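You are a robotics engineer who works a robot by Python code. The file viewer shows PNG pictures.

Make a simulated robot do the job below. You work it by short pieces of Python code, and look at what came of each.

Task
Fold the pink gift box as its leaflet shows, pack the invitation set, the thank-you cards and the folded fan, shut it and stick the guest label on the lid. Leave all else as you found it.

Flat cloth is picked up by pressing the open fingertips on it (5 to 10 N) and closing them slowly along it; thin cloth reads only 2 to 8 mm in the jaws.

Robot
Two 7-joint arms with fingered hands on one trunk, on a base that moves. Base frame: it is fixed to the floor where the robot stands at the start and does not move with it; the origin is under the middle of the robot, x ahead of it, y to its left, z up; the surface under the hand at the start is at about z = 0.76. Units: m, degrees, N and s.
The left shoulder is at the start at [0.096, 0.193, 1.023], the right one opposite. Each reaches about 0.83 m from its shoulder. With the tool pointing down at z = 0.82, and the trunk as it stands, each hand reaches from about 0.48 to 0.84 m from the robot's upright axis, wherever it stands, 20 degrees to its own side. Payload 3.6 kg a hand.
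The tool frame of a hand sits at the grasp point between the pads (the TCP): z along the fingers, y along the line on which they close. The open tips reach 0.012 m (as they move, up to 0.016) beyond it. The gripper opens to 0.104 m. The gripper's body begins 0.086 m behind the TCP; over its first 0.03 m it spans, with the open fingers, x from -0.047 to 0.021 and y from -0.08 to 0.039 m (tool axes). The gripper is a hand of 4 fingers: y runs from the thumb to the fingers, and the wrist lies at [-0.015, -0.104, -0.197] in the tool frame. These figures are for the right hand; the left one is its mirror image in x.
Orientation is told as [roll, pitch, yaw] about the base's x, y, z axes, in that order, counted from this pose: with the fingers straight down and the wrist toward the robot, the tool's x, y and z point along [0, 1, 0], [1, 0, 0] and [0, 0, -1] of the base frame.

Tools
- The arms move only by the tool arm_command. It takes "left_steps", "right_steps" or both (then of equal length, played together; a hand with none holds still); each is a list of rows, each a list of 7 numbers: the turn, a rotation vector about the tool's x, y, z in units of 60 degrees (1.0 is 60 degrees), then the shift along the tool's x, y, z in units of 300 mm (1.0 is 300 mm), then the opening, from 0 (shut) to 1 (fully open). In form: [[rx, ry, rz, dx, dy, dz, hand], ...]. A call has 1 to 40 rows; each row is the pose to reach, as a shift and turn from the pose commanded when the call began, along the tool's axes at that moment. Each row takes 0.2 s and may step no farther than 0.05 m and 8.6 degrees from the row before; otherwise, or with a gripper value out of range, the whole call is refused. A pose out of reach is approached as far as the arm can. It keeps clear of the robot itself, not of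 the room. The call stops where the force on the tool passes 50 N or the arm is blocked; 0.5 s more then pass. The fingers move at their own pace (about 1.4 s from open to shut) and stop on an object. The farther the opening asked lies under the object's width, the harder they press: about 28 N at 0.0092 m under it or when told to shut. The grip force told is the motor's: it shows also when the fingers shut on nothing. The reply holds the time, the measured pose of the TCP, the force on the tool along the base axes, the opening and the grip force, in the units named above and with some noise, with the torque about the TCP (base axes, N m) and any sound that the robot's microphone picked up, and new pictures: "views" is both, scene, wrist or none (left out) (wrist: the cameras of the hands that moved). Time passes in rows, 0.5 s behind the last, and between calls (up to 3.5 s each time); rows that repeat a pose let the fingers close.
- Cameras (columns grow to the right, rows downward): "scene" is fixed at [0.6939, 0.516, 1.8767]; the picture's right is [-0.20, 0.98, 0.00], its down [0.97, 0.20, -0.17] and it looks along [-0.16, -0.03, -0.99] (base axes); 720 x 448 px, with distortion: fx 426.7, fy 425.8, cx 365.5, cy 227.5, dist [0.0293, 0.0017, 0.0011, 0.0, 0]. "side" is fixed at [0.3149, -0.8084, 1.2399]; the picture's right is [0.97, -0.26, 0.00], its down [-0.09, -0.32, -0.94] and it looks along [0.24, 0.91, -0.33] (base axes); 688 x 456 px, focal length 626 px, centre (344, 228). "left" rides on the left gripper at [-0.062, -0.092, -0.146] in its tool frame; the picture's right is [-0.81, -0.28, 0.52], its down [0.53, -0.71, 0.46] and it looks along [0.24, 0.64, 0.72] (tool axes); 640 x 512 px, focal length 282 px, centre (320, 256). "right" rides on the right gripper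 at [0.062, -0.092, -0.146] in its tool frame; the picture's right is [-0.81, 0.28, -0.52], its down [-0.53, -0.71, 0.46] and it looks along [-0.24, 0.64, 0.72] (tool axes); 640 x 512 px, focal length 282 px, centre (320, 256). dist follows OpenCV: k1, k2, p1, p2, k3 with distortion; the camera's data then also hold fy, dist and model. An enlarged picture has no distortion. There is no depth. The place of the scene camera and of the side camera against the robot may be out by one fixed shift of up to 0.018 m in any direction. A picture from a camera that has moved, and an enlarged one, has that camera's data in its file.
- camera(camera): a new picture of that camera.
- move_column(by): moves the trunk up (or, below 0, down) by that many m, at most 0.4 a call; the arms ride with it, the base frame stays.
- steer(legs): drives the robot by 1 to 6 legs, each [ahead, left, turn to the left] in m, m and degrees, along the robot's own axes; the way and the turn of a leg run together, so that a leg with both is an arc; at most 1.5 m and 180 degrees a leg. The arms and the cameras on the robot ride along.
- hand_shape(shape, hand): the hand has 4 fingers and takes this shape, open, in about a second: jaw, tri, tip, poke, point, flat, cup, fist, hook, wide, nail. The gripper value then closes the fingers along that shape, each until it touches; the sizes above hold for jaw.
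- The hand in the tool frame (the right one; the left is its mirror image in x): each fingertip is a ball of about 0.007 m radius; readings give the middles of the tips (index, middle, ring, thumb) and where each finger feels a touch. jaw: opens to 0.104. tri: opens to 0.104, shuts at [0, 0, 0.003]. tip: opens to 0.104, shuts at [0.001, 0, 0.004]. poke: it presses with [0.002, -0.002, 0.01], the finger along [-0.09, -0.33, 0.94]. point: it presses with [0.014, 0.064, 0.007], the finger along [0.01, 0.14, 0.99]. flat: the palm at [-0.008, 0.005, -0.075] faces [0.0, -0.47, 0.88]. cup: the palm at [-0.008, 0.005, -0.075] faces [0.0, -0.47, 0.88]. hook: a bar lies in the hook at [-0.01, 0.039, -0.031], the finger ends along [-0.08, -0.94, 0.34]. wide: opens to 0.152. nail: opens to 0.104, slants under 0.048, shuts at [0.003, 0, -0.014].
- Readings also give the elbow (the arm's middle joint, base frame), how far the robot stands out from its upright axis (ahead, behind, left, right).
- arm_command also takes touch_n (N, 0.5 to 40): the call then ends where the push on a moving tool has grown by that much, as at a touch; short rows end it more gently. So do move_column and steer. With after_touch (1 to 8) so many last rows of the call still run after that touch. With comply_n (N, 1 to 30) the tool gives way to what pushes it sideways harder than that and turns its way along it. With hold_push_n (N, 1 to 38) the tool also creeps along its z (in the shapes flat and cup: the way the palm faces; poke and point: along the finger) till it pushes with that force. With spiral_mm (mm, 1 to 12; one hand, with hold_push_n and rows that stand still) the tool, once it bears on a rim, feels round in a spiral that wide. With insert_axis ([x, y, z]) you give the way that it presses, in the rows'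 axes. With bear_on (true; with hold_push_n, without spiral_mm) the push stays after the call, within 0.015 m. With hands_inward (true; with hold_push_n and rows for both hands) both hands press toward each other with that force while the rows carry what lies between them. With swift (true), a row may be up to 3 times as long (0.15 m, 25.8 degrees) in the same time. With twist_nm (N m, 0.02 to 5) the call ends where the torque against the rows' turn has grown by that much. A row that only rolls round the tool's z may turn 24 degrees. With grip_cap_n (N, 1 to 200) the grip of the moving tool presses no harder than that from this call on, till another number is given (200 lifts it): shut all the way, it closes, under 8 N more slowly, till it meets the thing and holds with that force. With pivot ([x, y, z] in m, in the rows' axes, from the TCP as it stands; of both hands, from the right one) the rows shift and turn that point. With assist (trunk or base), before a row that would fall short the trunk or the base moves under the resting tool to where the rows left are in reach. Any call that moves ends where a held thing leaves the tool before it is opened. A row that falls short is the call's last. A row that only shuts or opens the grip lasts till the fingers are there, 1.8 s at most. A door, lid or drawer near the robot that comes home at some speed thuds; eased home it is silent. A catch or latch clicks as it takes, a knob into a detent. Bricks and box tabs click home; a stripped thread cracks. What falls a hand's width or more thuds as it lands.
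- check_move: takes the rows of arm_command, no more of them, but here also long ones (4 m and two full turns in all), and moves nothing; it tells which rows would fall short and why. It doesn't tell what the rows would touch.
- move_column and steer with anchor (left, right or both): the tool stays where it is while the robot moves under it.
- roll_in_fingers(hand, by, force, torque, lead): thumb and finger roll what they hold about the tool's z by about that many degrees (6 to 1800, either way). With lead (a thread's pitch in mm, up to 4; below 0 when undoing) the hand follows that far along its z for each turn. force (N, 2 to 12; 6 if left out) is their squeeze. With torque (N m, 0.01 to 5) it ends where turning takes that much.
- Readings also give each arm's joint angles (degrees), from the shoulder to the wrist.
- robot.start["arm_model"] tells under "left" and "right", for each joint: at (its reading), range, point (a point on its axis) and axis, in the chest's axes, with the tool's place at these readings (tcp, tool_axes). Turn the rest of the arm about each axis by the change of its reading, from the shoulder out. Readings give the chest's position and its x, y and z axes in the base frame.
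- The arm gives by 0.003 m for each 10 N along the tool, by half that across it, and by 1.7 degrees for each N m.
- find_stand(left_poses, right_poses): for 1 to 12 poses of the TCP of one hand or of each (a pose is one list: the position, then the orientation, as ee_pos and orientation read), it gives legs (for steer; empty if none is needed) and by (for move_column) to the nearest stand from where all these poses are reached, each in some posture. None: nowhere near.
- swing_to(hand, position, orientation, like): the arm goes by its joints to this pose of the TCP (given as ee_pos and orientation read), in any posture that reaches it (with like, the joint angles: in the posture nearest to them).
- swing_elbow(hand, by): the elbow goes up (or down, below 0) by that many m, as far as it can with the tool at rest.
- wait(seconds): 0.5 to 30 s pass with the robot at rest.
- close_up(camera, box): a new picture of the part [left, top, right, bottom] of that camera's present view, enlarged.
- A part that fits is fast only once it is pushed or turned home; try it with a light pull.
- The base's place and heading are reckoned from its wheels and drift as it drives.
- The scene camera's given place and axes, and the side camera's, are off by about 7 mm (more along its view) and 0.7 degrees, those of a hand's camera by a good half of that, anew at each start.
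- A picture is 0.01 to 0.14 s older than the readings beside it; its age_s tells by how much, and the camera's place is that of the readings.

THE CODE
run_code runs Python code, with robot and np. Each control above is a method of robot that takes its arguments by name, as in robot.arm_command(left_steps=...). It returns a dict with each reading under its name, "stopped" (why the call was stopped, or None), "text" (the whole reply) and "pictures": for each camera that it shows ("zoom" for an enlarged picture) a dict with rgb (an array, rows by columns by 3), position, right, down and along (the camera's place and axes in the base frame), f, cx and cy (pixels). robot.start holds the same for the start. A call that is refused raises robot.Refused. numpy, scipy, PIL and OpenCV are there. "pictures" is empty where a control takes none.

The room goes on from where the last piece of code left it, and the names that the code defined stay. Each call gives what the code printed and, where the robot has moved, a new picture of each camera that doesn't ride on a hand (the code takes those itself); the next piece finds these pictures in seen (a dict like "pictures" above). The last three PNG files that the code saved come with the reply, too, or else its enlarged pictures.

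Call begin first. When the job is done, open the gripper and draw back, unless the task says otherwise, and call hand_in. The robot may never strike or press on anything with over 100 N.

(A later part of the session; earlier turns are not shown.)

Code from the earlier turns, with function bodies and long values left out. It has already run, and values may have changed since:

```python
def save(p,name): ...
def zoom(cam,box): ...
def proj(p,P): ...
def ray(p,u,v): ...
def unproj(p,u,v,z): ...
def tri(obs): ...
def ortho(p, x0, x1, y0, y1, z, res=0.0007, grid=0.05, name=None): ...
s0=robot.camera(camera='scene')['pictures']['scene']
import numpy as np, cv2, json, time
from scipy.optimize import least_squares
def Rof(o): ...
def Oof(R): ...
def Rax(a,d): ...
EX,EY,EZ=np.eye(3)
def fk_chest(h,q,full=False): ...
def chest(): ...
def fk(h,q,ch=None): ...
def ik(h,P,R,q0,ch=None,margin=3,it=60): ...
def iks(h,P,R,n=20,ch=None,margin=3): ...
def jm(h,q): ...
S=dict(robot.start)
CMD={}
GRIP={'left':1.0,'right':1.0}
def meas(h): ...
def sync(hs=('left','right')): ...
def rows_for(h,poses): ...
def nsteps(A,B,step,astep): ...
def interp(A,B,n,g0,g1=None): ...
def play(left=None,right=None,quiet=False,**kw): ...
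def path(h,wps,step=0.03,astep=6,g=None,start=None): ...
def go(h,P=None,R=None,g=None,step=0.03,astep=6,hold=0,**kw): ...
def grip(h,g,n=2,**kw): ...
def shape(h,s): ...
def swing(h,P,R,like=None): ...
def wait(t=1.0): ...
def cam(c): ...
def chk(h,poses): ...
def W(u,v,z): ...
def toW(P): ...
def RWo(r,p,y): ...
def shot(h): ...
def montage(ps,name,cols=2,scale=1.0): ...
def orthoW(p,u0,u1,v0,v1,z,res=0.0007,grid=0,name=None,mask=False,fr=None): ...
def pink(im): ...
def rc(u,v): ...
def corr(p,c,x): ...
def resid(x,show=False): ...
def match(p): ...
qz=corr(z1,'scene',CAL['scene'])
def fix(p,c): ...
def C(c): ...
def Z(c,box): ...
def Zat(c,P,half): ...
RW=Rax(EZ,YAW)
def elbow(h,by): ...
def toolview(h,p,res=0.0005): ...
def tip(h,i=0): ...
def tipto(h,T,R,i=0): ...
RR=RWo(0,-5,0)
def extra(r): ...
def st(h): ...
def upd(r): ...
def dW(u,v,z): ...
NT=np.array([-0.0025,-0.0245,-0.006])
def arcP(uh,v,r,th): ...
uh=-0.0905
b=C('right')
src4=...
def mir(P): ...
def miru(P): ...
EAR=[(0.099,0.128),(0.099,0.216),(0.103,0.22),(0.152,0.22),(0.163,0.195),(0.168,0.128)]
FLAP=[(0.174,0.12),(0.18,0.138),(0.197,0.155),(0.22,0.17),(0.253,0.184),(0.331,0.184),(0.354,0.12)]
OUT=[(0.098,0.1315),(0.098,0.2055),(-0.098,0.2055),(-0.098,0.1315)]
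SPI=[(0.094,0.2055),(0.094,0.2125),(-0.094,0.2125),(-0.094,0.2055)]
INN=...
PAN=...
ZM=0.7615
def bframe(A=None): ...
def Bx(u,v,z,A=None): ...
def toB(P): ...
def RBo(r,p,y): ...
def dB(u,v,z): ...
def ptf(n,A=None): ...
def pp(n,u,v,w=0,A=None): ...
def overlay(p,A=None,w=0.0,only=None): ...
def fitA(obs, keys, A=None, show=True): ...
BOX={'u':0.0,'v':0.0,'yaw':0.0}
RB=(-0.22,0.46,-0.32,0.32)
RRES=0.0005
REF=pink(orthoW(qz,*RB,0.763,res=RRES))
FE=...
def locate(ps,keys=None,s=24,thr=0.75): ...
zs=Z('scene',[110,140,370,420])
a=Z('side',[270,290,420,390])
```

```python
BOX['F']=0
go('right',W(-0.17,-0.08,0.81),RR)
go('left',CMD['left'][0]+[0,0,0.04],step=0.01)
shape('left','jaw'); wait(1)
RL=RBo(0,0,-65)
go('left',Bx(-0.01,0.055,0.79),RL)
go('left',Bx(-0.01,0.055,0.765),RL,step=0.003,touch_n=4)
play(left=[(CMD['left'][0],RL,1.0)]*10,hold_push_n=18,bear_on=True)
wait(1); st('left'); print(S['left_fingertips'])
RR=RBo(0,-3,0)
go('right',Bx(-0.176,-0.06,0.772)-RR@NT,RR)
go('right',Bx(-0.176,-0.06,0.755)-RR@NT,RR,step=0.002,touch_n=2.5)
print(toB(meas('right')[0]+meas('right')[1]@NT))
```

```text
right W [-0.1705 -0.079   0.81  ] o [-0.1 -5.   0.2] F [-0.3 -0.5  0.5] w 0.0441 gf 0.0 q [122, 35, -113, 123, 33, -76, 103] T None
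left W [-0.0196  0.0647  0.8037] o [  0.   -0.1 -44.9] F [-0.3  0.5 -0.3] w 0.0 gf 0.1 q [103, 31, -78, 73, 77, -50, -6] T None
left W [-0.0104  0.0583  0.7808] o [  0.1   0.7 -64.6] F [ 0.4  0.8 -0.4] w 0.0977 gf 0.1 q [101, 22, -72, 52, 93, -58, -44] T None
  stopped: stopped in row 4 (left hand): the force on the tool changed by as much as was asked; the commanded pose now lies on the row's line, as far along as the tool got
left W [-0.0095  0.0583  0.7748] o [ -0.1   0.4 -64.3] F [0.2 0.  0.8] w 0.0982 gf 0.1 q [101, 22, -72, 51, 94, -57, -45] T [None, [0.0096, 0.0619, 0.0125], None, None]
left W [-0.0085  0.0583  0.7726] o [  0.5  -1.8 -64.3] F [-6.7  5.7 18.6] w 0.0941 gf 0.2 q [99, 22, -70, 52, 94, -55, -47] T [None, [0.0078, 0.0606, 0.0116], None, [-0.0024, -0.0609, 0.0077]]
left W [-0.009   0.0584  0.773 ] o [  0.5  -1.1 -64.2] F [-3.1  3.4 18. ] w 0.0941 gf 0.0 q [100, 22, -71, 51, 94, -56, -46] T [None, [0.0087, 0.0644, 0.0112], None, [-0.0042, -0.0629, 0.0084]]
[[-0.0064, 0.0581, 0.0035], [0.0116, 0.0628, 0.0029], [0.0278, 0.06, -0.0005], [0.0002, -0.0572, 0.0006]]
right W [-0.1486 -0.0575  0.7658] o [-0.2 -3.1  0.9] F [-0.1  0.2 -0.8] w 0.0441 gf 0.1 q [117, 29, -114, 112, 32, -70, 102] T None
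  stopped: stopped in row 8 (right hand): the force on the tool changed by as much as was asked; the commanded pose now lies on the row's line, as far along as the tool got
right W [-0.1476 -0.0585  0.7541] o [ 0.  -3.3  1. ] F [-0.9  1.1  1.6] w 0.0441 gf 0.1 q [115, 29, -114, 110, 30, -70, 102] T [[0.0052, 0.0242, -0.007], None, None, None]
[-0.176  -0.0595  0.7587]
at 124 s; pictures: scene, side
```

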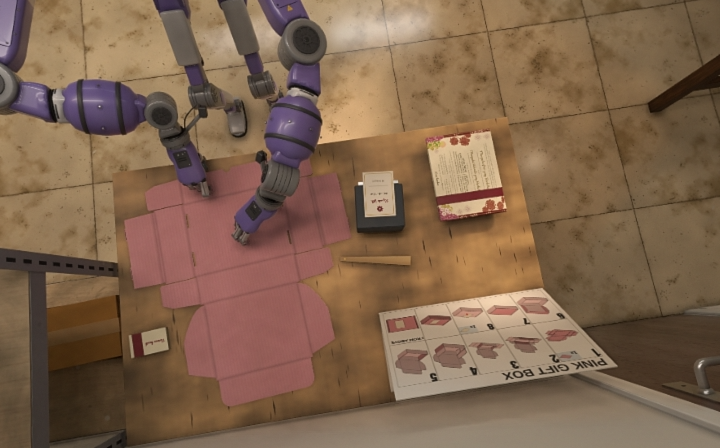

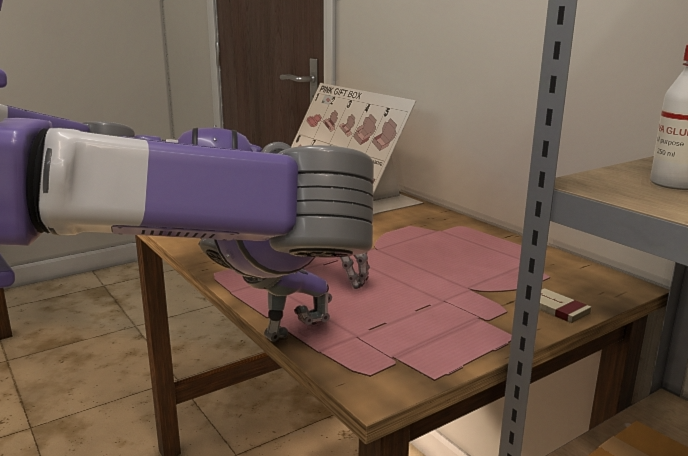

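```python
RR=RBo(0,-5.5,0)
def nailB(h='right',N=None):
    P,R=meas(h); return toB(P+R@(NT if N is None else N))
go('right',Bx(-0.176,-0.06,0.7595)-RR@NT,RR,step=0.002,hold=3)
for uu in (-0.170,-0.167,-0.165):
    go('right',Bx(uu,-0.06,0.7595)-RR@NT,RR,step=0.001,hold=4); print(nailB())
    if (np.array(S['right_force'])@RW)[0]<-7: break
a=Zat('side',W(-0.17,-0.06,0.77),57); save(a,'a.png')
```

```text
right W [-0.1472 -0.0593  0.7563] o [ 0.1 -4.9  0.9] F [ 0.2 -0.2  0.2] w 0.0441 gf 0.0 q [115, 29, -114, 111, 28, -70, 103] T None
right W [-0.141  -0.0587  0.7559] o [ 0.1 -4.9  0.9] F [ 0.7  0.3 -0.3] w 0.0441 gf 0.2 q [115, 29, -114, 110, 28, -70, 102] T None
[-0.1694 -0.0598  0.7598]
right W [-0.1408 -0.0583  0.756 ] o [ 0.1 -4.8  0.9] F [-5.  -0.1  1.1] w 0.0435 gf 0.1 q [115, 29, -114, 110, 29, -69, 102] T [None, None, None, [-0.0014, -0.024, -0.0073]]
[-0.1692 -0.0594  0.7599]
right W [-0.1406 -0.0582  0.7565] o [ 0.1 -4.7  1.2] F [-8.4 -1.   2.8] w 0.0435 gf 0.0 q [115, 29, -114, 109, 29, -69, 102] T [None, None, None, [-0.0018, -0.0246, -0.0065]]
[-0.169  -0.0595  0.7605]
at 134 s; pictures: scene, side, a.png
```

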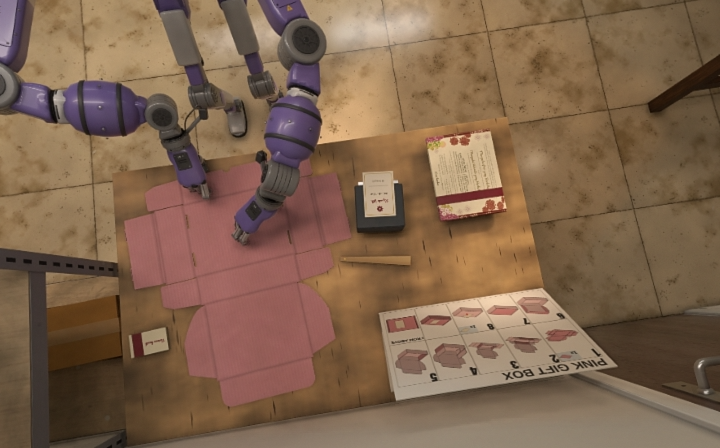

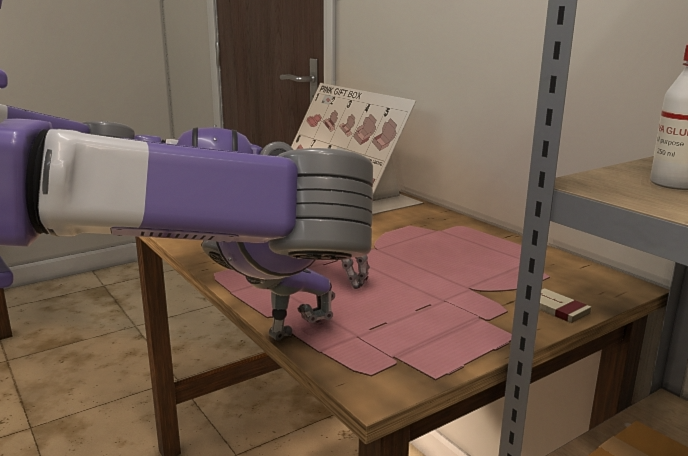

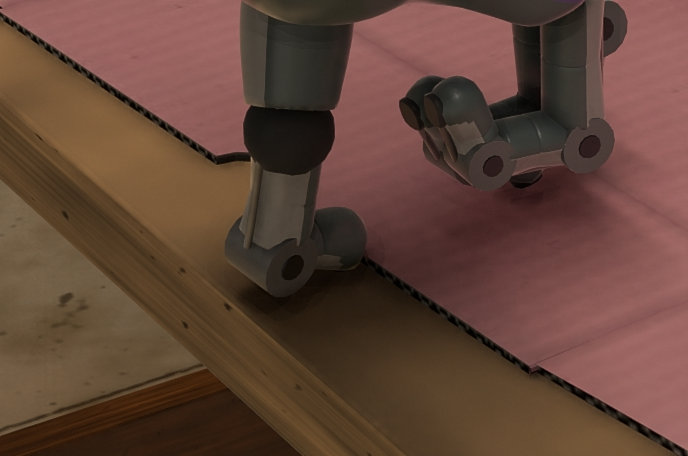

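```python
def arcB(r,th,v): 
    t=np.radians(th); return Bx(-0.096-r*np.cos(t),v,0.7615+r*np.sin(t))
def FB(h): return np.array(S[h+'_force'])@bframe()[1]
for th in (3,7,11,16,22,30):
    go('right',arcB(0.069,th,-0.06)-RR@NT,RR,step=0.002,hold=4); n=nailB()
    print('   ',n,np.hypot(n[0]+0.096,n[2]-0.7615).round(4))
    if S['right_touch'] is None: break
a=Zat('side',W(-0.15,-0.06,0.78),70); save(a,'a.png')
```

```text
right W [-0.1394 -0.0585  0.7618] o [ 0.1 -5.   1.1] F [-4.8 -0.1 -1.7] w 0.0435 gf 0.1 q [115, 29, -113, 110, 29, -70, 101] T [None, None, None, [-0.0019, -0.0243, -0.0059]]
    [-0.1679 -0.0597  0.7656] 0.072
right W [-0.1384 -0.0577  0.7658] o [ 0.1 -5.   1.1] F [-4.3  0.2 -1.1] w 0.0435 gf 0.1 q [116, 29, -113, 110, 30, -70, 101] T [None, None, None, [-0.002, -0.0237, -0.0074]]
    [-0.1669 -0.0589  0.7696] 0.0713
right W [-0.1344 -0.0573  0.7726] o [ 0.1 -5.1  1.1] F [-0.   0.2  0.4] w 0.0434 gf 0.0 q [116, 29, -112, 110, 31, -70, 100] T None
    [-0.1629 -0.0586  0.7764] 0.0685
at 142 s; pictures: scene, side, a.png
```

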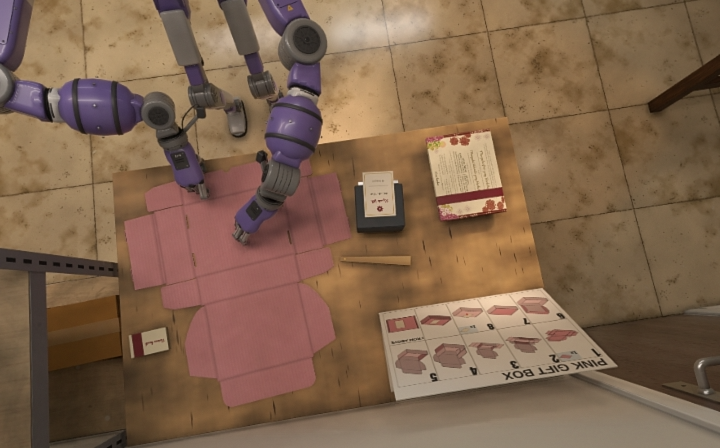

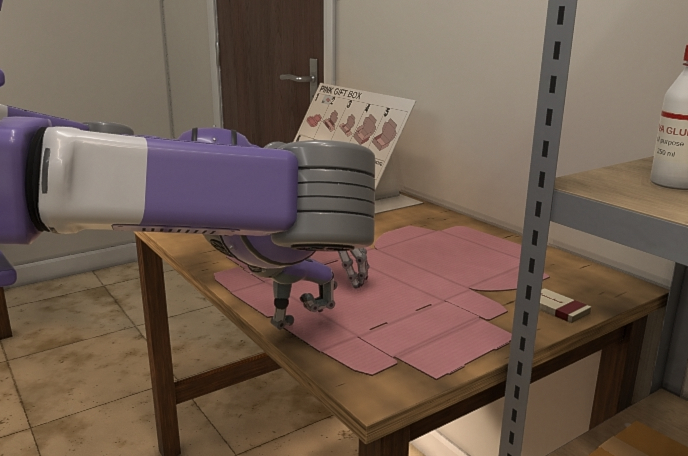

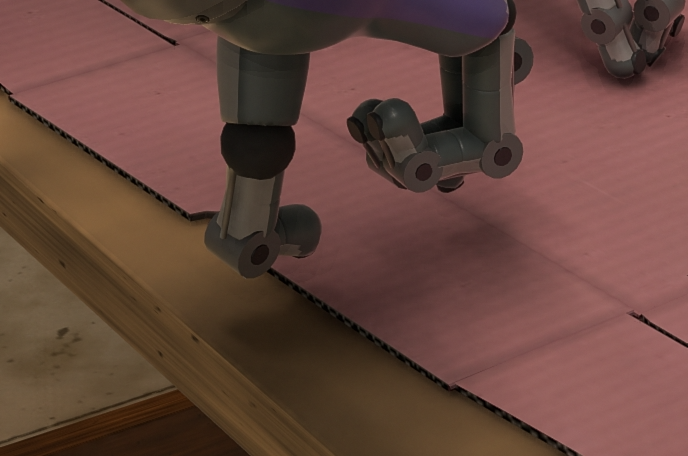

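```python
go('right',W(-0.2,-0.2,0.95),RWo(0,0,0))
sc=C('scene')
s0f=fix(s0,'scene')
orthoW(s0f,-0.3,0.55,-0.45,0.85,0.76,res=0.001,grid=0.05,name='a.png');
```

```text
right W [-0.1994 -0.2017  0.9511] o [-0.1  0.5  0.1] F [-0.1  0.1 -0.3] w 0.0434 gf 0.1 q [145, 63, -107, 133, 64, -73, 75] T None
at 147 s; pictures: scene, side, a.png
```

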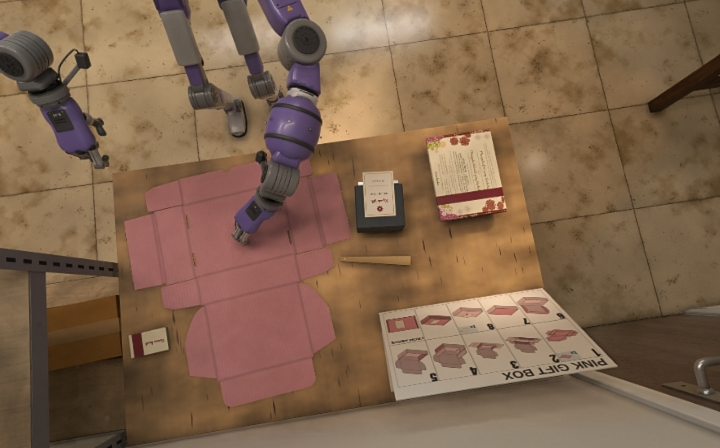

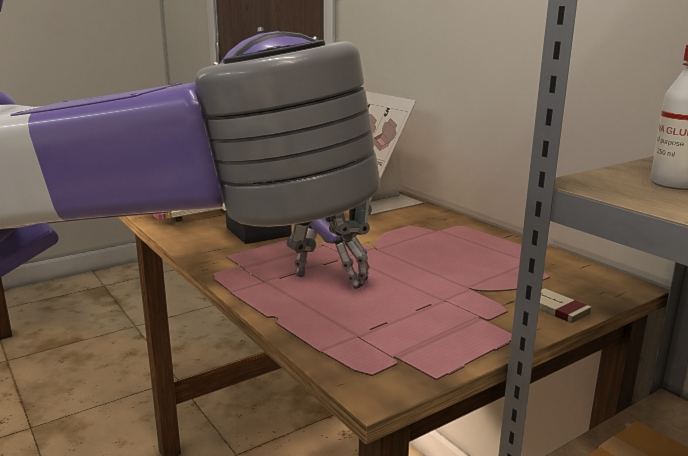

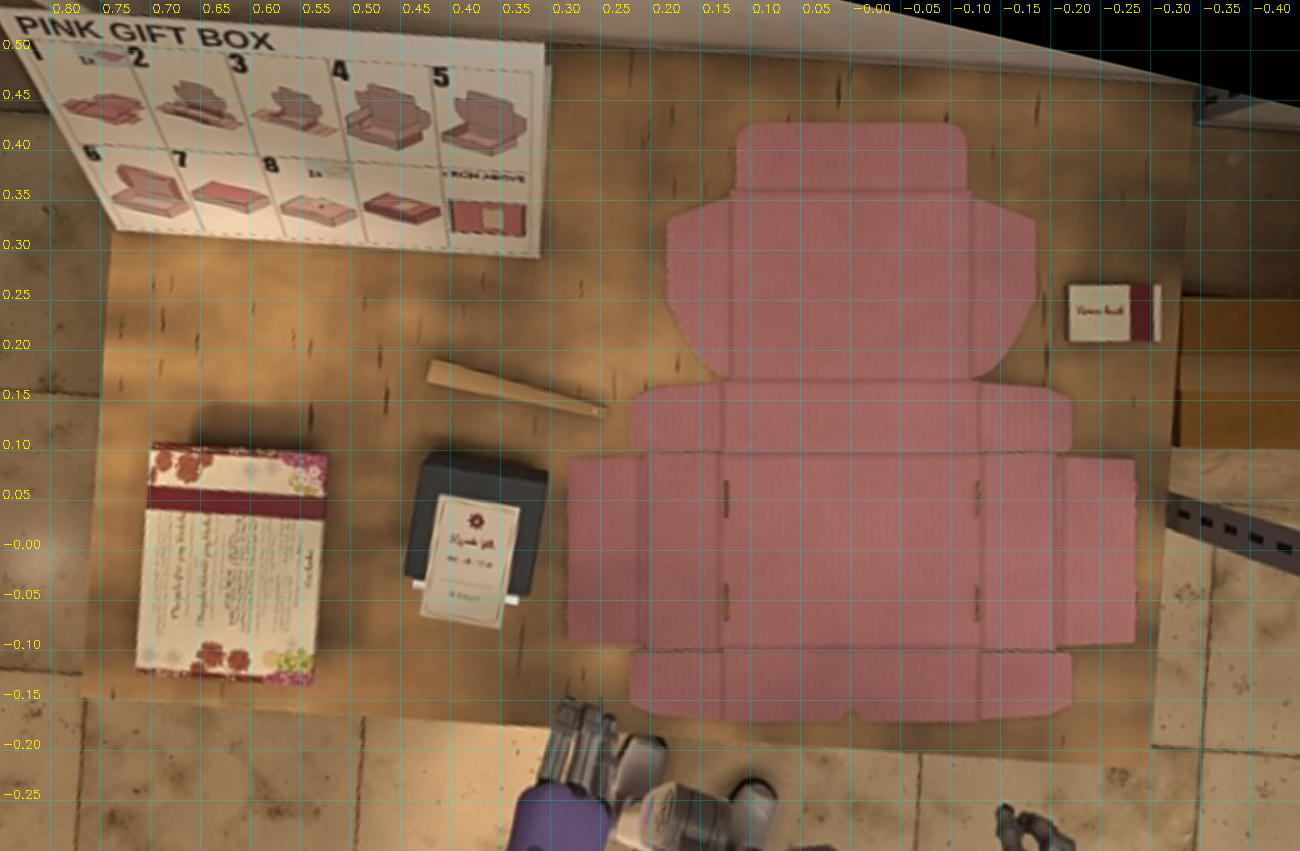

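```python
BOXZ=[110,130,370,420]
def loc(keys=None,s=24):
    global zs
    zs=Z('scene',BOXZ); locate([zs],keys,s=s); return zs
loc()
P0,R0=meas('left'); sync('left')
ps=[(P0,R0,1.0)]*3+path('left',[(P0+dW(-0.04,0,0),R0)],step=0.004)
play(left=ps,hold_push_n=8)
print(toW(meas('left')[0])-toW(P0))
BOX['u']-=0.035
loc(s=40); save({'rgb':overlay(zs)},'a.png')
```

```text
box [3.7 1.  1.3] n 13 [0.3 0.4 0.3 0.3 0.3 0.3 0.4 0.3 0.3 0.2 0.1 0.4 0.3]
left W [-0.0464  0.058   0.7742] o [  0.5  -1.  -63.8] F [2.8 1.1 8.9] w 0.0988 gf 0.1 q [97, 30, -72, 69, 88, -53, -34] T [None, [0.0078, 0.0619, 0.0121], None, None]
[-0.0399  0.0027 -0.0005]
box [-16.9  16.1   0.9] n 2 [2.6 0.4]
at 155 s; pictures: scene, side, a.png
```

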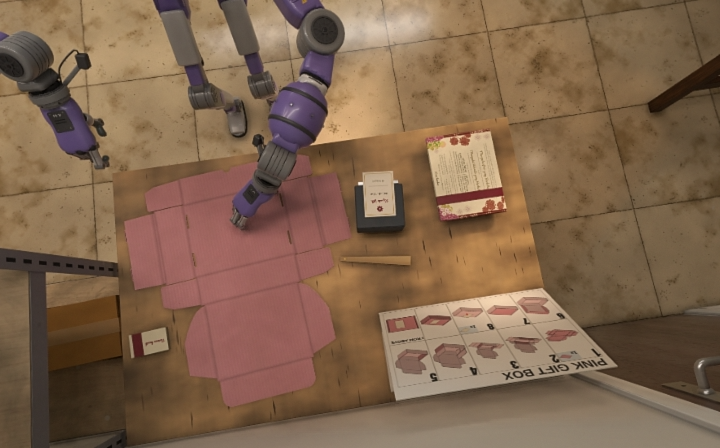

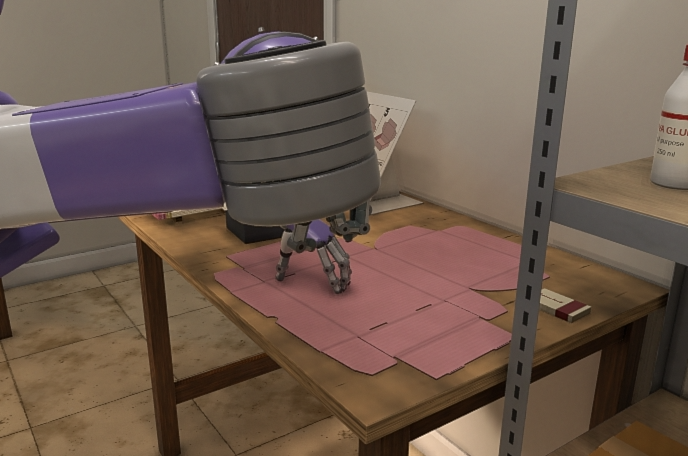

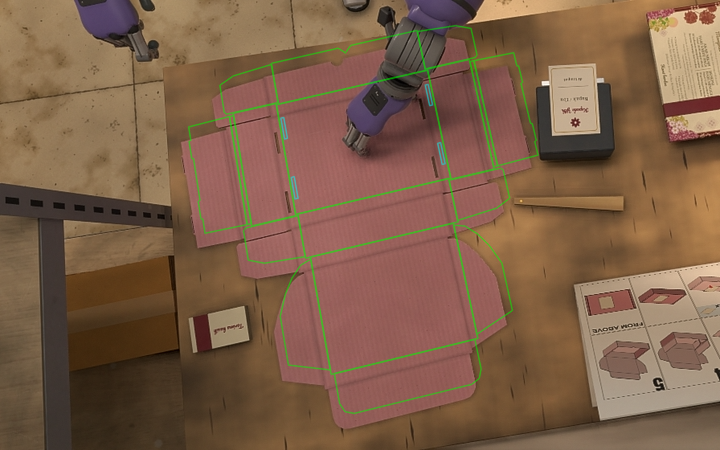

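```python
BOX.update(u=0.0037,v=0.001,yaw=1.3); loc()
go('left',CMD['left'][0]+[0,0,0.06],step=0.02)
shape('left','flat'); shape('right','flat'); wait(1)
RL=RWo(0,-5,-20); RR=RWo(0,-5,20)
def go2(PL,RL_,PR,RR_,step=0.03,astep=6,hold=0,gl=None,gr=None,**kw):
    L=(np.asarray(PL),RL_); R=(np.asarray(PR),RR_)
    n=max(nsteps(CMD['left'],L,step,astep),nsteps(CMD['right'],R,step,astep))
    a=interp(CMD['left'],L,n,GRIP['left'] if gl is None else gl); b=interp(CMD['right'],R,n,GRIP['right'] if gr is None else gr)
    return play(left=a+a[-1:]*hold,right=b+b[-1:]*hold,**kw)
go2(tipto('left',W(0.15,0.09,0.85),RL,1),RL,tipto('right',W(0.15,-0.09,0.85),RR,1),RR)
go2(tipto('left',W(0.15,0.09,0.785),RL,1),RL,tipto('right',W(0.15,-0.09,0.785),RR,1),RR)
for h in ('left','right'):
    go(h,CMD[h][0]-[0,0,0.03],step=0.003,touch_n=3)
    go(h,CMD[h][0]-[0,0,0.003],step=0.003,hold=3); print(toW(tip(h,1)))
```

```text
box [3.7 1.  1.3] n 14 [0.  0.5 0.5 0.  0.1 0.1 0.1 0.1 0.  0.  0.  0.  0.5 0. ]
left W [-0.0494  0.0584  0.827 ] o [  0.1   0.4 -64.2] F [ 0.3 -0.8  0.7] w 0.0988 gf 0.1 q [102, 31, -71, 73, 88, -60, -30] T None
left W [0.0481 0.1146 0.8157] o [  0.7  -3.6 -20.5] F [-0.5 -0.4  0.1] w 0.0 gf 0.1 q [103, 28, -75, 63, 61, -49, 17] T None
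right W [ 0.0484 -0.1138  0.8199] o [ 0.4 -4.7 20.1] F [ 0.2 -0.6 -0.2] w 0.0002 gf 0.1 q [120, 25, -107, 63, 77, -34, 30] T None
left W [0.045  0.1151 0.7519] o [  0.7  -3.6 -20.5] F [0.3 0.1 0.2] w 0.0 gf 0.1 q [98, 25, -75, 56, 60, -42, 14] T None
right W [ 0.0485 -0.1145  0.7538] o [ 0.4 -4.7 20.1] F [-0.2  0.4  0.9] w 0.0002 gf 0.0 q [113, 21, -109, 55, 76, -27, 28] T None
  stopped: stopped in row 7 (left hand): the force on the tool changed by as much as was asked; the commanded pose now lies on the row's line, as far along as the tool got
left W [0.049  0.1163 0.7394] o [  0.7  -4.2 -20.4] F [ 0.9 -0.4  2.9] w 0.0958 gf 0.1 q [96, 24, -74, 54, 59, -40, 13] T [None, [0.0104, 0.106, -0.0157], None, None]
left W [0.0491 0.1158 0.7389] o [  0.6  -4.8 -20.6] F [-1.4  0.3  5.3] w 0.0 gf 0.1 q [96, 24, -74, 54, 59, -39, 13] T [None, [0.011, 0.1068, -0.0145], None, None]
[0.1509 0.0903 0.7679]
  stopped: stopped in row 8 (right hand): the force on the tool changed by as much as was asked; the commanded pose now lies on the row's line, as far along as the tool got
right W [ 0.0503 -0.1166  0.7381] o [ 0.2 -5.1 20. ] F [0.2 0.8 1.6] w 0.0002 gf 0.1 q [111, 20, -108, 52, 76, -26, 27] T [None, [-0.0108, 0.1069, -0.0152], None, None]
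right W [ 0.0511 -0.1145  0.7363] o [ 0.3 -5.5 20. ] F [1.1 0.1 3.2] w 0.0002 gf 0.0 q [110, 20, -108, 52, 75, -25, 28] T [None, [-0.0113, 0.1062, -0.0159], None, None]
[ 0.1524 -0.0893  0.7678]
at 169 s; pictures: scene, side, 169_zoom.png
```

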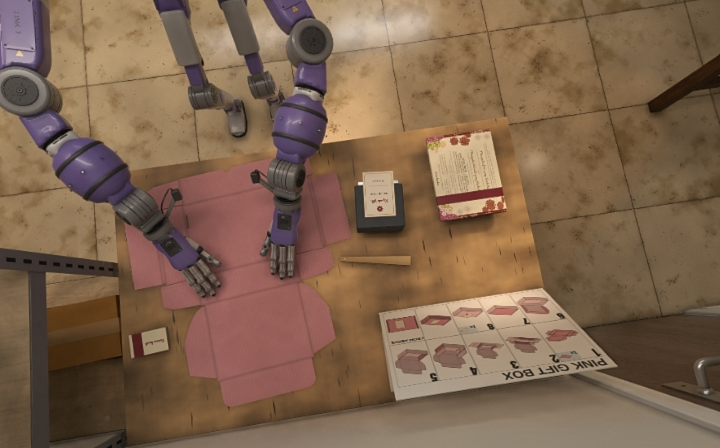

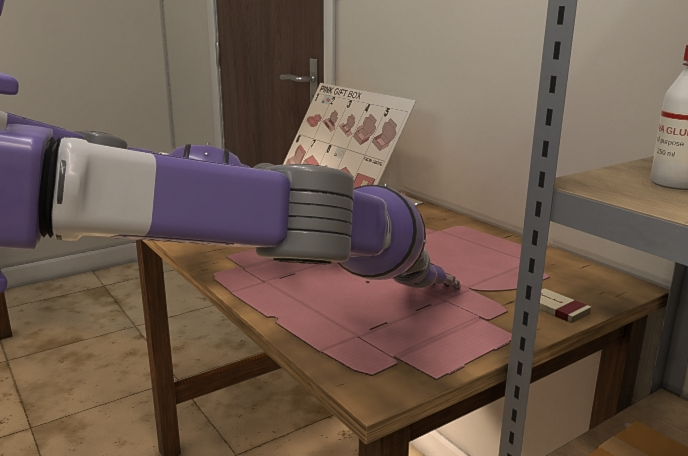

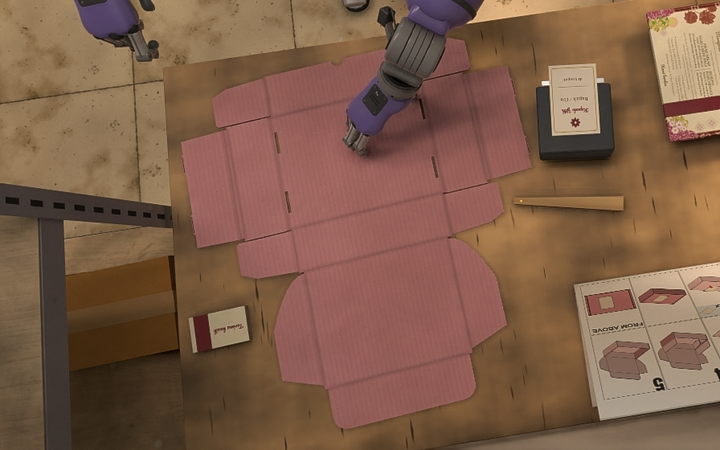

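```python
def drag_to(u,v,yaw,step=0.006):
    A=dict(BOX); A.update(u=u,v=v,yaw=yaw); o0,R0=bframe(); o1,R1=bframe(A); T=R1@R0.T
    t={h:(o1+T@(CMD[h][0]-o0),T@CMD[h][1]) for h in ('left','right')}
    r=go2(*t['left'],*t['right'],step=step,hold=2); return A
go('right',CMD['right'][0]-[0,0,0.002],hold=2)
A=drag_to(-0.066,0.004,0.0); BOX.update(A)
loc(s=40); save({'rgb':overlay(zs)},'a.png')
```

```text
right W [ 0.0512 -0.1149  0.7362] o [ 0.3 -6.  20.1] F [ 0.6 -0.2  5.4] w 0.0002 gf 0.1 q [110, 20, -108, 52, 74, -24, 28] T [None, [-0.0108, 0.1058, -0.0158], None, None]
left W [-0.0172  0.1185  0.7387] o [  0.7  -5.  -21.8] F [0.9 0.4 1.7] w 0.0 gf 0.0 q [90, 36, -74, 79, 47, -44, 28] T [None, [0.0115, 0.1055, -0.0151], None, None]
right W [-0.0223 -0.1114  0.7361] o [ 0.1 -6.2 19. ] F [ 0.2 -0.6  6.8] w 0.0002 gf 0.1 q [110, 32, -107, 81, 43, -34, 60] T [None, [-0.0099, 0.106, -0.0155], None, None]
box [-66.1  13.1   1.3] n 3 [ 0.1 13.6 15.7]
at 174 s; pictures: scene, side, a.png
```

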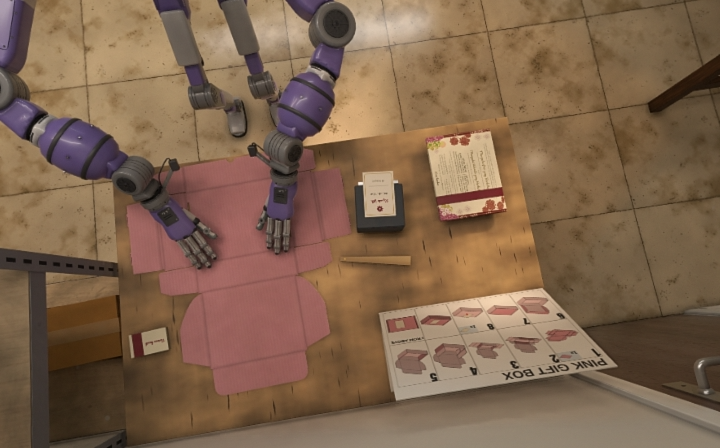

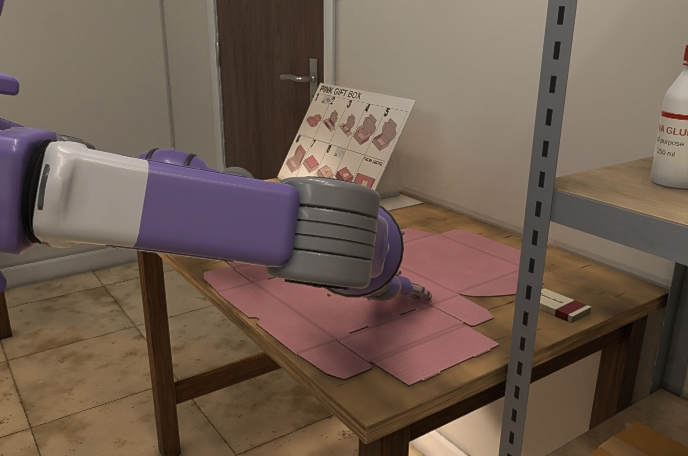

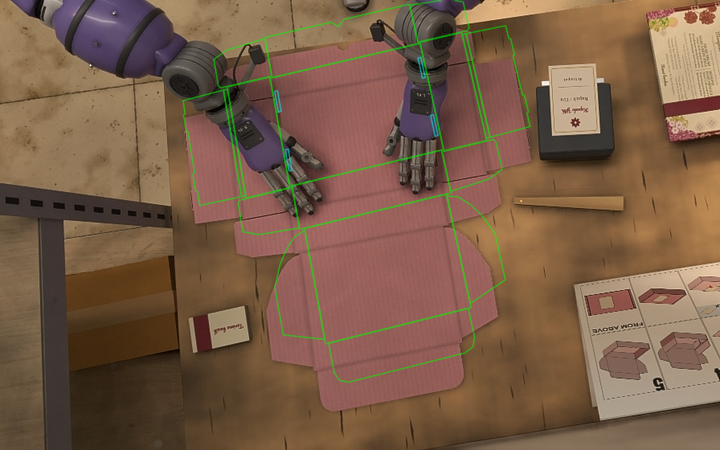

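```python
def coarse(p,du=0.07,dy=8):
    res=0.002; best=None
    T=cv2.resize(REF,None,fx=RRES/res,fy=RRES/res,interpolation=cv2.INTER_AREA); m=int(du/res)
    for y in np.arange(-dy,dy+0.1,1.0):
        A=dict(BOX); A['yaw']+=y
        im=pink(orthoW(p,RB[0]-m*res,RB[1]+m*res,RB[2]-m*res,RB[3]+m*res,0.763,res=res,fr=bframe(A)))
        _,mx,_,(x,yy)=cv2.minMaxLoc(cv2.matchTemplate(im,T,cv2.TM_CCOEFF_NORMED))
        if best is None or mx>best[0]: best=(mx,toW(Bx(-(yy-m)*res,-(x-m)*res,0,A)),A['yaw'])
    BOX.update(u=best[1][0],v=best[1][1],yaw=best[2]); print('coarse',best)
coarse(zs); locate([zs],s=12)
for h,y in (('left',-20),('right',20)):
    T=tip(h,1); R=RWo(0,-14,y)
    go(h,tipto(h,T+[0,0,0.012],R,1),R,quiet=True)
    go(h,CMD[h][0]-[0,0,0.02],step=0.003,touch_n=3)
A=dict(BOX); 
ps={h:[(CMD[h][0],CMD[h][1],1.0)]*6+path(h,[(CMD[h][0]+dW(-0.04,0,0),None)],step=0.004) for h in ('left','right')}
play(**ps,hold_push_n=7)
print(S['left_fingertips'])
zs=Z('scene',BOXZ); coarse(zs); locate([zs],s=12); save({'rgb':overlay(zs)},'a.png')
```

```text
coarse (0.8405031561851501, array([-0.0223,  0.0058,  0.    ]), np.float64(-1.7486945766799995))
box [-21.7   7.5  -1.8] n 10 [0.4 0.1 0.2 0.1 0.4 0.3 0.2 0.3 0.5 0.2]
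  stopped: stopped in row 7 (left hand): the force on the tool changed by as much as was asked; the commanded pose now lies on the row's line, as far along as the tool got
left W [-0.0102  0.1109  0.7216] o [  0.  -15.2 -20.4] F [0.3 0.7 1.8] w 0.0 gf 0.0 q [83, 37, -70, 81, 31, -33, 39] T [None, [0.011, 0.1053, -0.0155], None, None]
right W [-0.0136 -0.1106  0.7224] o [  0.3 -14.9  20.2] F [ 0.1 -1.1  0.2] w 0.0002 gf 0.0 q [101, 35, -99, 81, 22, -30, 68] T [None, [-0.0109, 0.1047, -0.015], None, None]
left W [-0.0505  0.1132  0.7198] o [  0.1 -15.5 -19.9] F [0.9 0.1 3.5] w 0.0 gf 0.0 q [77, 42, -67, 92, 22, -38, 45] T [[-0.012, 0.0958, -0.0172], [0.0103, 0.104, -0.0162], None, None]
right W [-0.0527 -0.1102  0.7189] o [  0.2 -15.9  20.2] F [ 2.2 -1.1  6. ] w 0.0961 gf 0.0 q [95, 40, -95, 92, 14, -36, 72] T [[0.0122, 0.0942, -0.0194], [-0.0102, 0.1059, -0.0164], [-0.0326, 0.0964, -0.0192], None]
[[-0.0119, 0.0963, -0.0253], [0.0099, 0.1062, -0.0202], [0.032, 0.0983, -0.024], [-0.0412, 0.0578, -0.0472]]
coarse (0.8563350439071655, array([-0.0298,  0.0057,  0.    ]), np.float64(-1.7716272338788217))
box [-30.    7.9  -2.1] n 10 [0.3 0.1 0.1 0.2 0.3 0.7 0.3 0.2 0.3 0.3]
at 183 s; pictures: scene, side, a.png
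```

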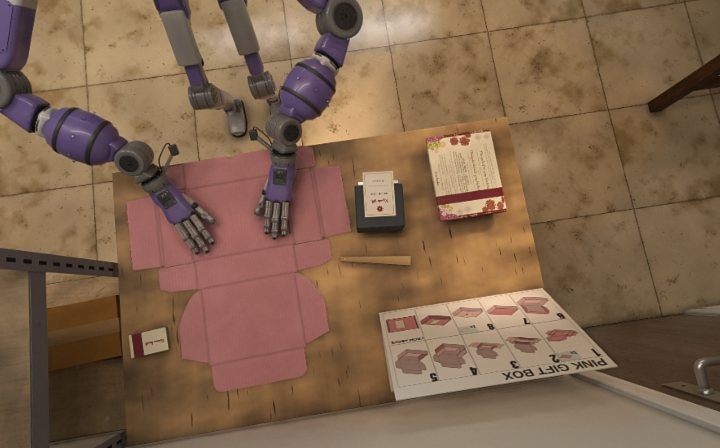

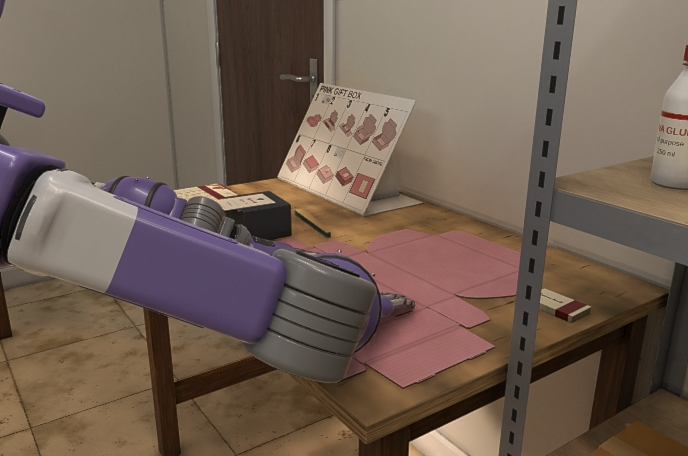

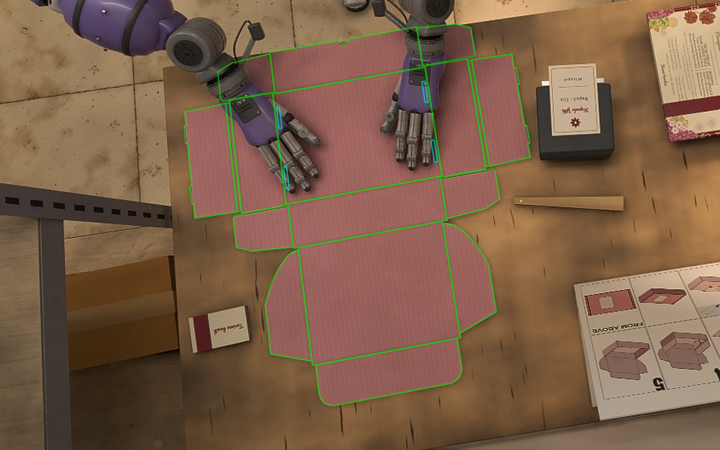

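```python
go2(CMD['left'][0]+[0,0,0.1],RWo(0,0,-10),CMD['right'][0]+[0,0,0.1],RWo(0,0,0))
shape('left','point'); shape('right','point'); wait(1.5)
print(S['left_fingertips'],S['right_fingertips'])
RL=RWo(0,-5,-5); RR=RWo(0,-5,0)
go2(tipto('left',Bx(0.182,0.18,0.80),RL),RL,tipto('right',Bx(0.182,-0.18,0.80),RR),RR)
for h,v,R in (('left',0.18,RL),('right',-0.18,RR)):
    go(h,tipto(h,Bx(0.182,v,0.778),R),R,hold=2)
    go(h,CMD[h][0]-[0,0,0.02],step=0.002,touch_n=2.5); print(toB(tip(h)))
zs=Z('scene',BOXZ); save({'rgb':overlay(zs)},'a.png')
```

```text
left W [-0.0503  0.1118  0.8179] o [ -0.3   0.8 -10.2] F [ 0.  -0.4  1.4] w 0.0 gf 0.1 q [94, 38, -66, 94, 44, -69, 43] T None
right W [-0.053  -0.1086  0.8154] o [-0.5  0.8  0. ] F [ 0.9 -0.9  0.1] w 0.0003 gf 0.1 q [112, 34, -92, 94, 46, -67, 70] T None
[[-0.0135, 0.063, 0.0013], [0.0101, -0.0073, -0.0569], [0.0242, -0.01, -0.0632], [-0.0176, 0.031, -0.0269]] [[0.0145, 0.0629, 0.0001], [-0.0096, -0.0073, -0.058], [-0.0249, -0.0106, -0.0629], [0.0174, 0.0309, -0.0272]]
left W [0.0993 0.1987 0.7916] o [-0.1 -4.1 -5.2] F [ 0.6  1.1 -0.6] w 0.0 gf 0.1 q [101, 20, -61, 36, 55, -45, 10] T None
right W [ 0.0782 -0.1897  0.7896] o [-0.5 -4.1 -0.1] F [-0.1 -0.4  0.1] w 0.0003 gf 0.0 q [109, 24, -91, 51, 58, -44, 42] T None
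left W [0.1007 0.1996 0.7711] o [ 0.  -4.1 -5.3] F [-0.9 -0.   0. ] w 0.0 gf 0.0 q [100, 18, -61, 31, 56, -42, 7] T None
  stopped: stopped in row 7 (left hand): the force on the tool changed by as much as was asked; the commanded pose now lies on the row's line, as far along as the tool got
left W [0.1    0.1974 0.7596] o [-0.1 -4.3 -5.2] F [ 0.8 -0.8  0.8] w 0.0962 gf 0.0 q [99, 17, -60, 30, 56, -41, 6] T [[-0.0146, 0.0634, 0.0055], None, None, None]
[0.1849 0.1768 0.7659]
right W [ 0.0791 -0.1901  0.7671] o [-0.5 -4.2  0.2] F [-0.3  0.3 -1. ] w 0.0003 gf 0.0 q [107, 22, -91, 48, 57, -41, 41] T None
  stopped: stopped in row 6 (right hand): the force on the tool changed by as much as was asked; the commanded pose now lies on the row's line, as far along as the tool got
right W [ 0.0786 -0.1905  0.7615] o [-0.6 -4.5 -0. ] F [0.4 0.2 1.1] w 0.0003 gf 0.1 q [106, 22, -90, 47, 56, -40, 41] T [[0.0142, 0.0622, 0.0062], None, None, None]
[ 0.1779 -0.1777  0.7662]
at 196 s; pictures: scene, side, a.png
```

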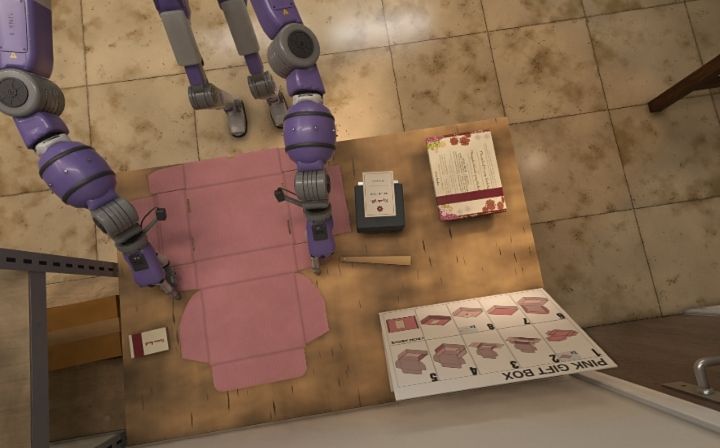

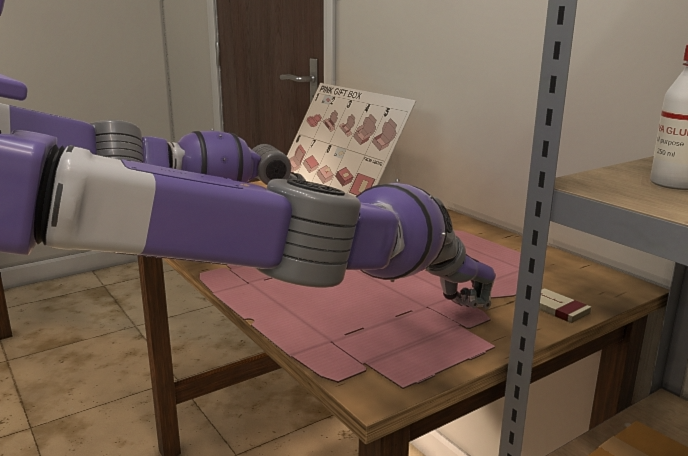

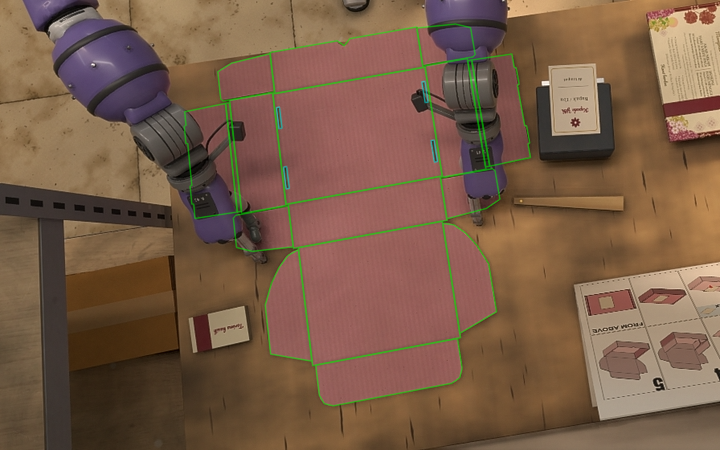

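```python
ZTIP=0.7655
def pull(A):
    go2(tipto('left',Bx(0.1695,0.178,ZTIP,A),RL),RL,tipto('right',Bx(0.1695,-0.178,ZTIP,A),RR),RR,step=0.005,hold=2)
pull(BOX)
A=dict(BOX); A.update(u=-0.08,v=0.006,yaw=-3.0); pull(A); BOX.update(A)
zs=Z('scene',BOXZ); coarse(zs,0.05,3); locate([zs],s=12)
if abs(BOX['u']+0.08)<0.01:
    A=dict(BOX); A.update(u=-0.137,v=0.004,yaw=-3.6); pull(A); BOX.update(A)
BOXZ=[110,90,370,370]
zs=Z('scene',BOXZ); locate([zs],s=20); save({'rgb':overlay(zs)},'a.png')
```

```text
left W [0.0844 0.1988 0.7609] o [-0.  -5.2 -5.1] F [-0.6  0.4  0.6] w 0.0 gf 0.0 q [96, 23, -62, 44, 50, -43, 16] T [[-0.0141, 0.063, 0.0072], None, None, None]
right W [ 0.0702 -0.1896  0.7592] o [-0.  -4.9 -0. ] F [1.1 0.2 2. ] w 0.0003 gf 0.0 q [106, 25, -90, 52, 53, -40, 45] T [[0.014, 0.0616, 0.004], None, None, None]
left W [0.0363 0.1949 0.7605] o [-0.  -5.2 -5.1] F [ 0.8 -0.2  2.3] w 0.0961 gf 0.0 q [89, 34, -61, 66, 43, -49, 30] T [[-0.0128, 0.0611, 0.0057], None, None, None]
right W [ 0.0171 -0.1941  0.7603] o [-0.  -4.9 -0. ] F [1.1 1.3 1.6] w 0.0962 gf 0.0 q [104, 36, -90, 74, 42, -47, 58] T [[0.0139, 0.0606, 0.0045], None, None, None]
coarse (0.8541290163993835, array([-0.0819,  0.0081,  0.    ]), np.float64(-3.0))
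box [-82.    8.3  -2.9] n 11 [0.3 0.3 0.1 0.4 0.1 0.3 0.3 0.2 0.4 0.6 0.5]
left W [-0.018   0.1921  0.761 ] o [-0.  -5.1 -5.1] F [ 0.4  0.1 -0.3] w 0.0961 gf 0.0 q [84, 42, -62, 85, 37, -54, 41] T [[-0.0135, 0.0619, 0.0047], None, None, None]
right W [-0.0406 -0.1969  0.7604] o [ 0.1 -5.   0. ] F [-0.  -0.5  3.5] w 0.0 gf 0.0 q [102, 44, -92, 92, 35, -52, 68] T [[0.0141, 0.0623, 0.0054], None, None, None]
box [-138.1    5.2   -3.1] n 11 [0.3 0.3 0.4 0.5 0.2 0.4 0.4 0.2 1.7 1.5 0.5]
at 204 s; pictures: scene, side, a.png
```

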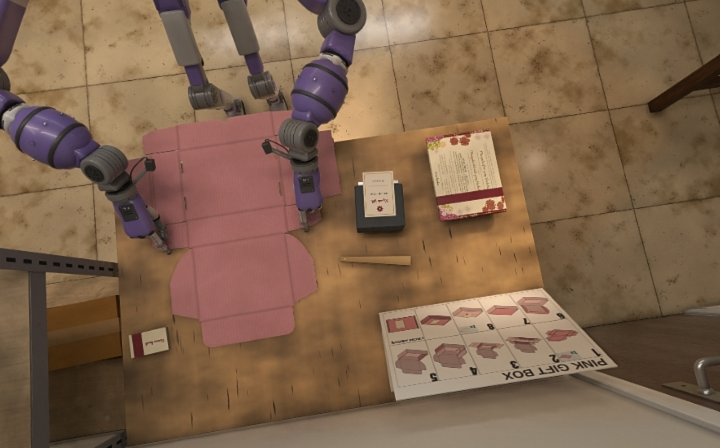

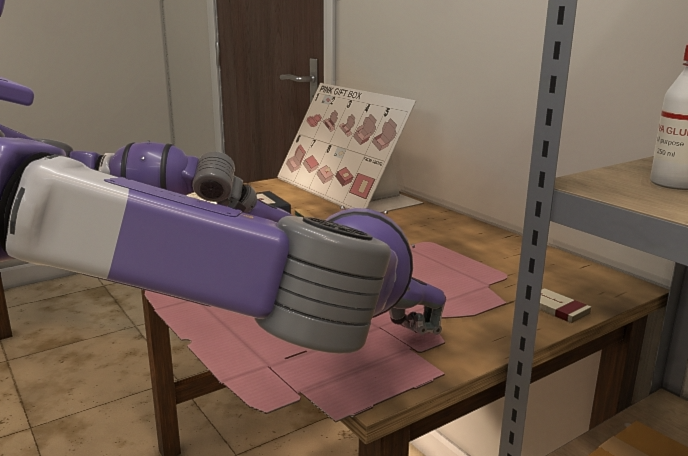

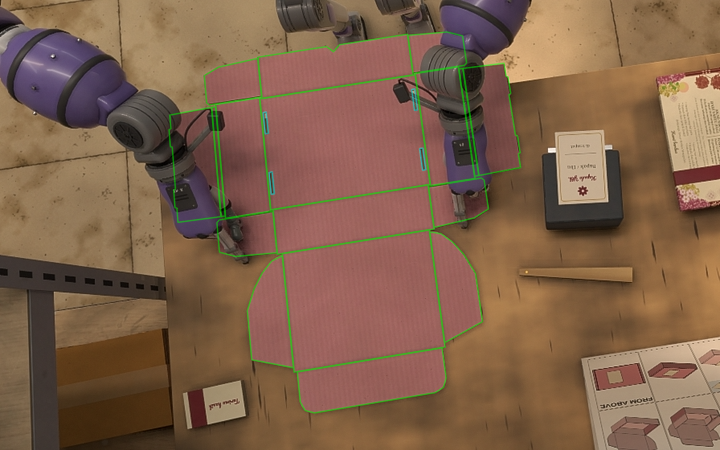

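```python
go2(CMD['left'][0]+dW(0.004,0,0.02),RL,CMD['right'][0]+dW(0.004,0,0.02),RR,step=0.01)
go2(W(-0.1,0.22,0.95),RWo(0,0,-30),W(-0.15,-0.18,0.95),RWo(0,0,30))
zs=Z('scene',BOXZ); locate([zs],s=20)
FT={'left':np.array([0.0105,0.1045,-0.018]),'right':np.array([-0.0105,0.1045,-0.018])}
def best_ik(h,P,R,ch=None,seeds=None):
    seeds=seeds or [[110,40,-80,90,50,-60,40],[130,50,-100,120,70,-70,20],[90,45,-50,110,40,-90,20],[150,50,-110,110,100,-60,-20],[110,30,-80,60,100,-50,-40],[100,60,-60,130,90,-90,-20]]
    b=None
    for s in seeds:
        q,e=ik(h,P,R,s,ch,margin=4)
        if e<1e-3 and (b is None or jm(h,q)>jm(h,b)): b=q
    return b
def lidarc(r,th,v):
    t=np.radians(th); return Bx(0.096+r*np.cos(t),v,0.7615+r*np.sin(t))
tests=[('right',Bx(-0.125,0.0,0.77),RBo(0,0,90)),('right',Bx(-0.125,0.0,0.77),RBo(0,0,70)),('right',Bx(0.03,0.04,0.77),RBo(0,0,45)),('right',Bx(0.03,0.04,0.77),RBo(0,0,65)),
 ('left',Bx(0.26,0.2,0.772),RBo(0,0,-90)),('left',Bx(0.26,0.15,0.772),RBo(0,0,-75)),('left',lidarc(0.16,60,0.15),RBo(0,0,-90)),('left',lidarc(0.16,120,0.15),RBo(0,0,-90))]
c,Rc=chest(); print(toW(c))
for fw in (0.05,0.1,0.15):
    out=[]
    for h,T,R in tests:
        q=best_ik(h,T-R@FT[h],R,(c+dW(fw,0,0),Rc)); out.append(None if q is None else int(jm(h,q)))
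    print(fw,out)
```

```text
left W [-0.0128  0.1889  0.7806] o [ 0.  -5.  -5.1] F [ 0.1 -0.  -2. ] w 0.0002 gf 0.1 q [86, 42, -61, 86, 39, -56, 39] T None
right W [-0.0357 -0.1982  0.7789] o [-0.  -4.5  0. ] F [ 0.3 -0.6  0.4] w 0.096 gf 0.1 q [104, 45, -91, 92, 38, -54, 66] T None
left W [-0.1011  0.2184  0.9479] o [  0.2  -0.1 -29.8] F [-0.   0.9 -0.3] w 0.0002 gf 0.0 q [101, 59, -54, 103, 77, -72, 10] T None
right W [-0.1509 -0.1801  0.9495] o [ 0.3  0.2 30.1] F [-0.4 -0.2 -0.1] w 0.0 gf 0.0 q [125, 61, -86, 117, 78, -62, 29] T None
box [-138.4    5.3   -3.2] n 13 [0.3 0.4 0.  0.5 0.7 0.1 0.1 0.1 0.1 1.3 0.2 0.7 0.2]
[-0.6076 -0.0141  1.1176]
0.05 [15, None, 21, 31, None, None, None, 37]
0.1 [6, None, 12, 20, None, None, 28, 39]
0.15 [None, None, 4, 11, None, 41, 35, 33]
at 208 s; pictures: scene, side, 211_zoom.png
```

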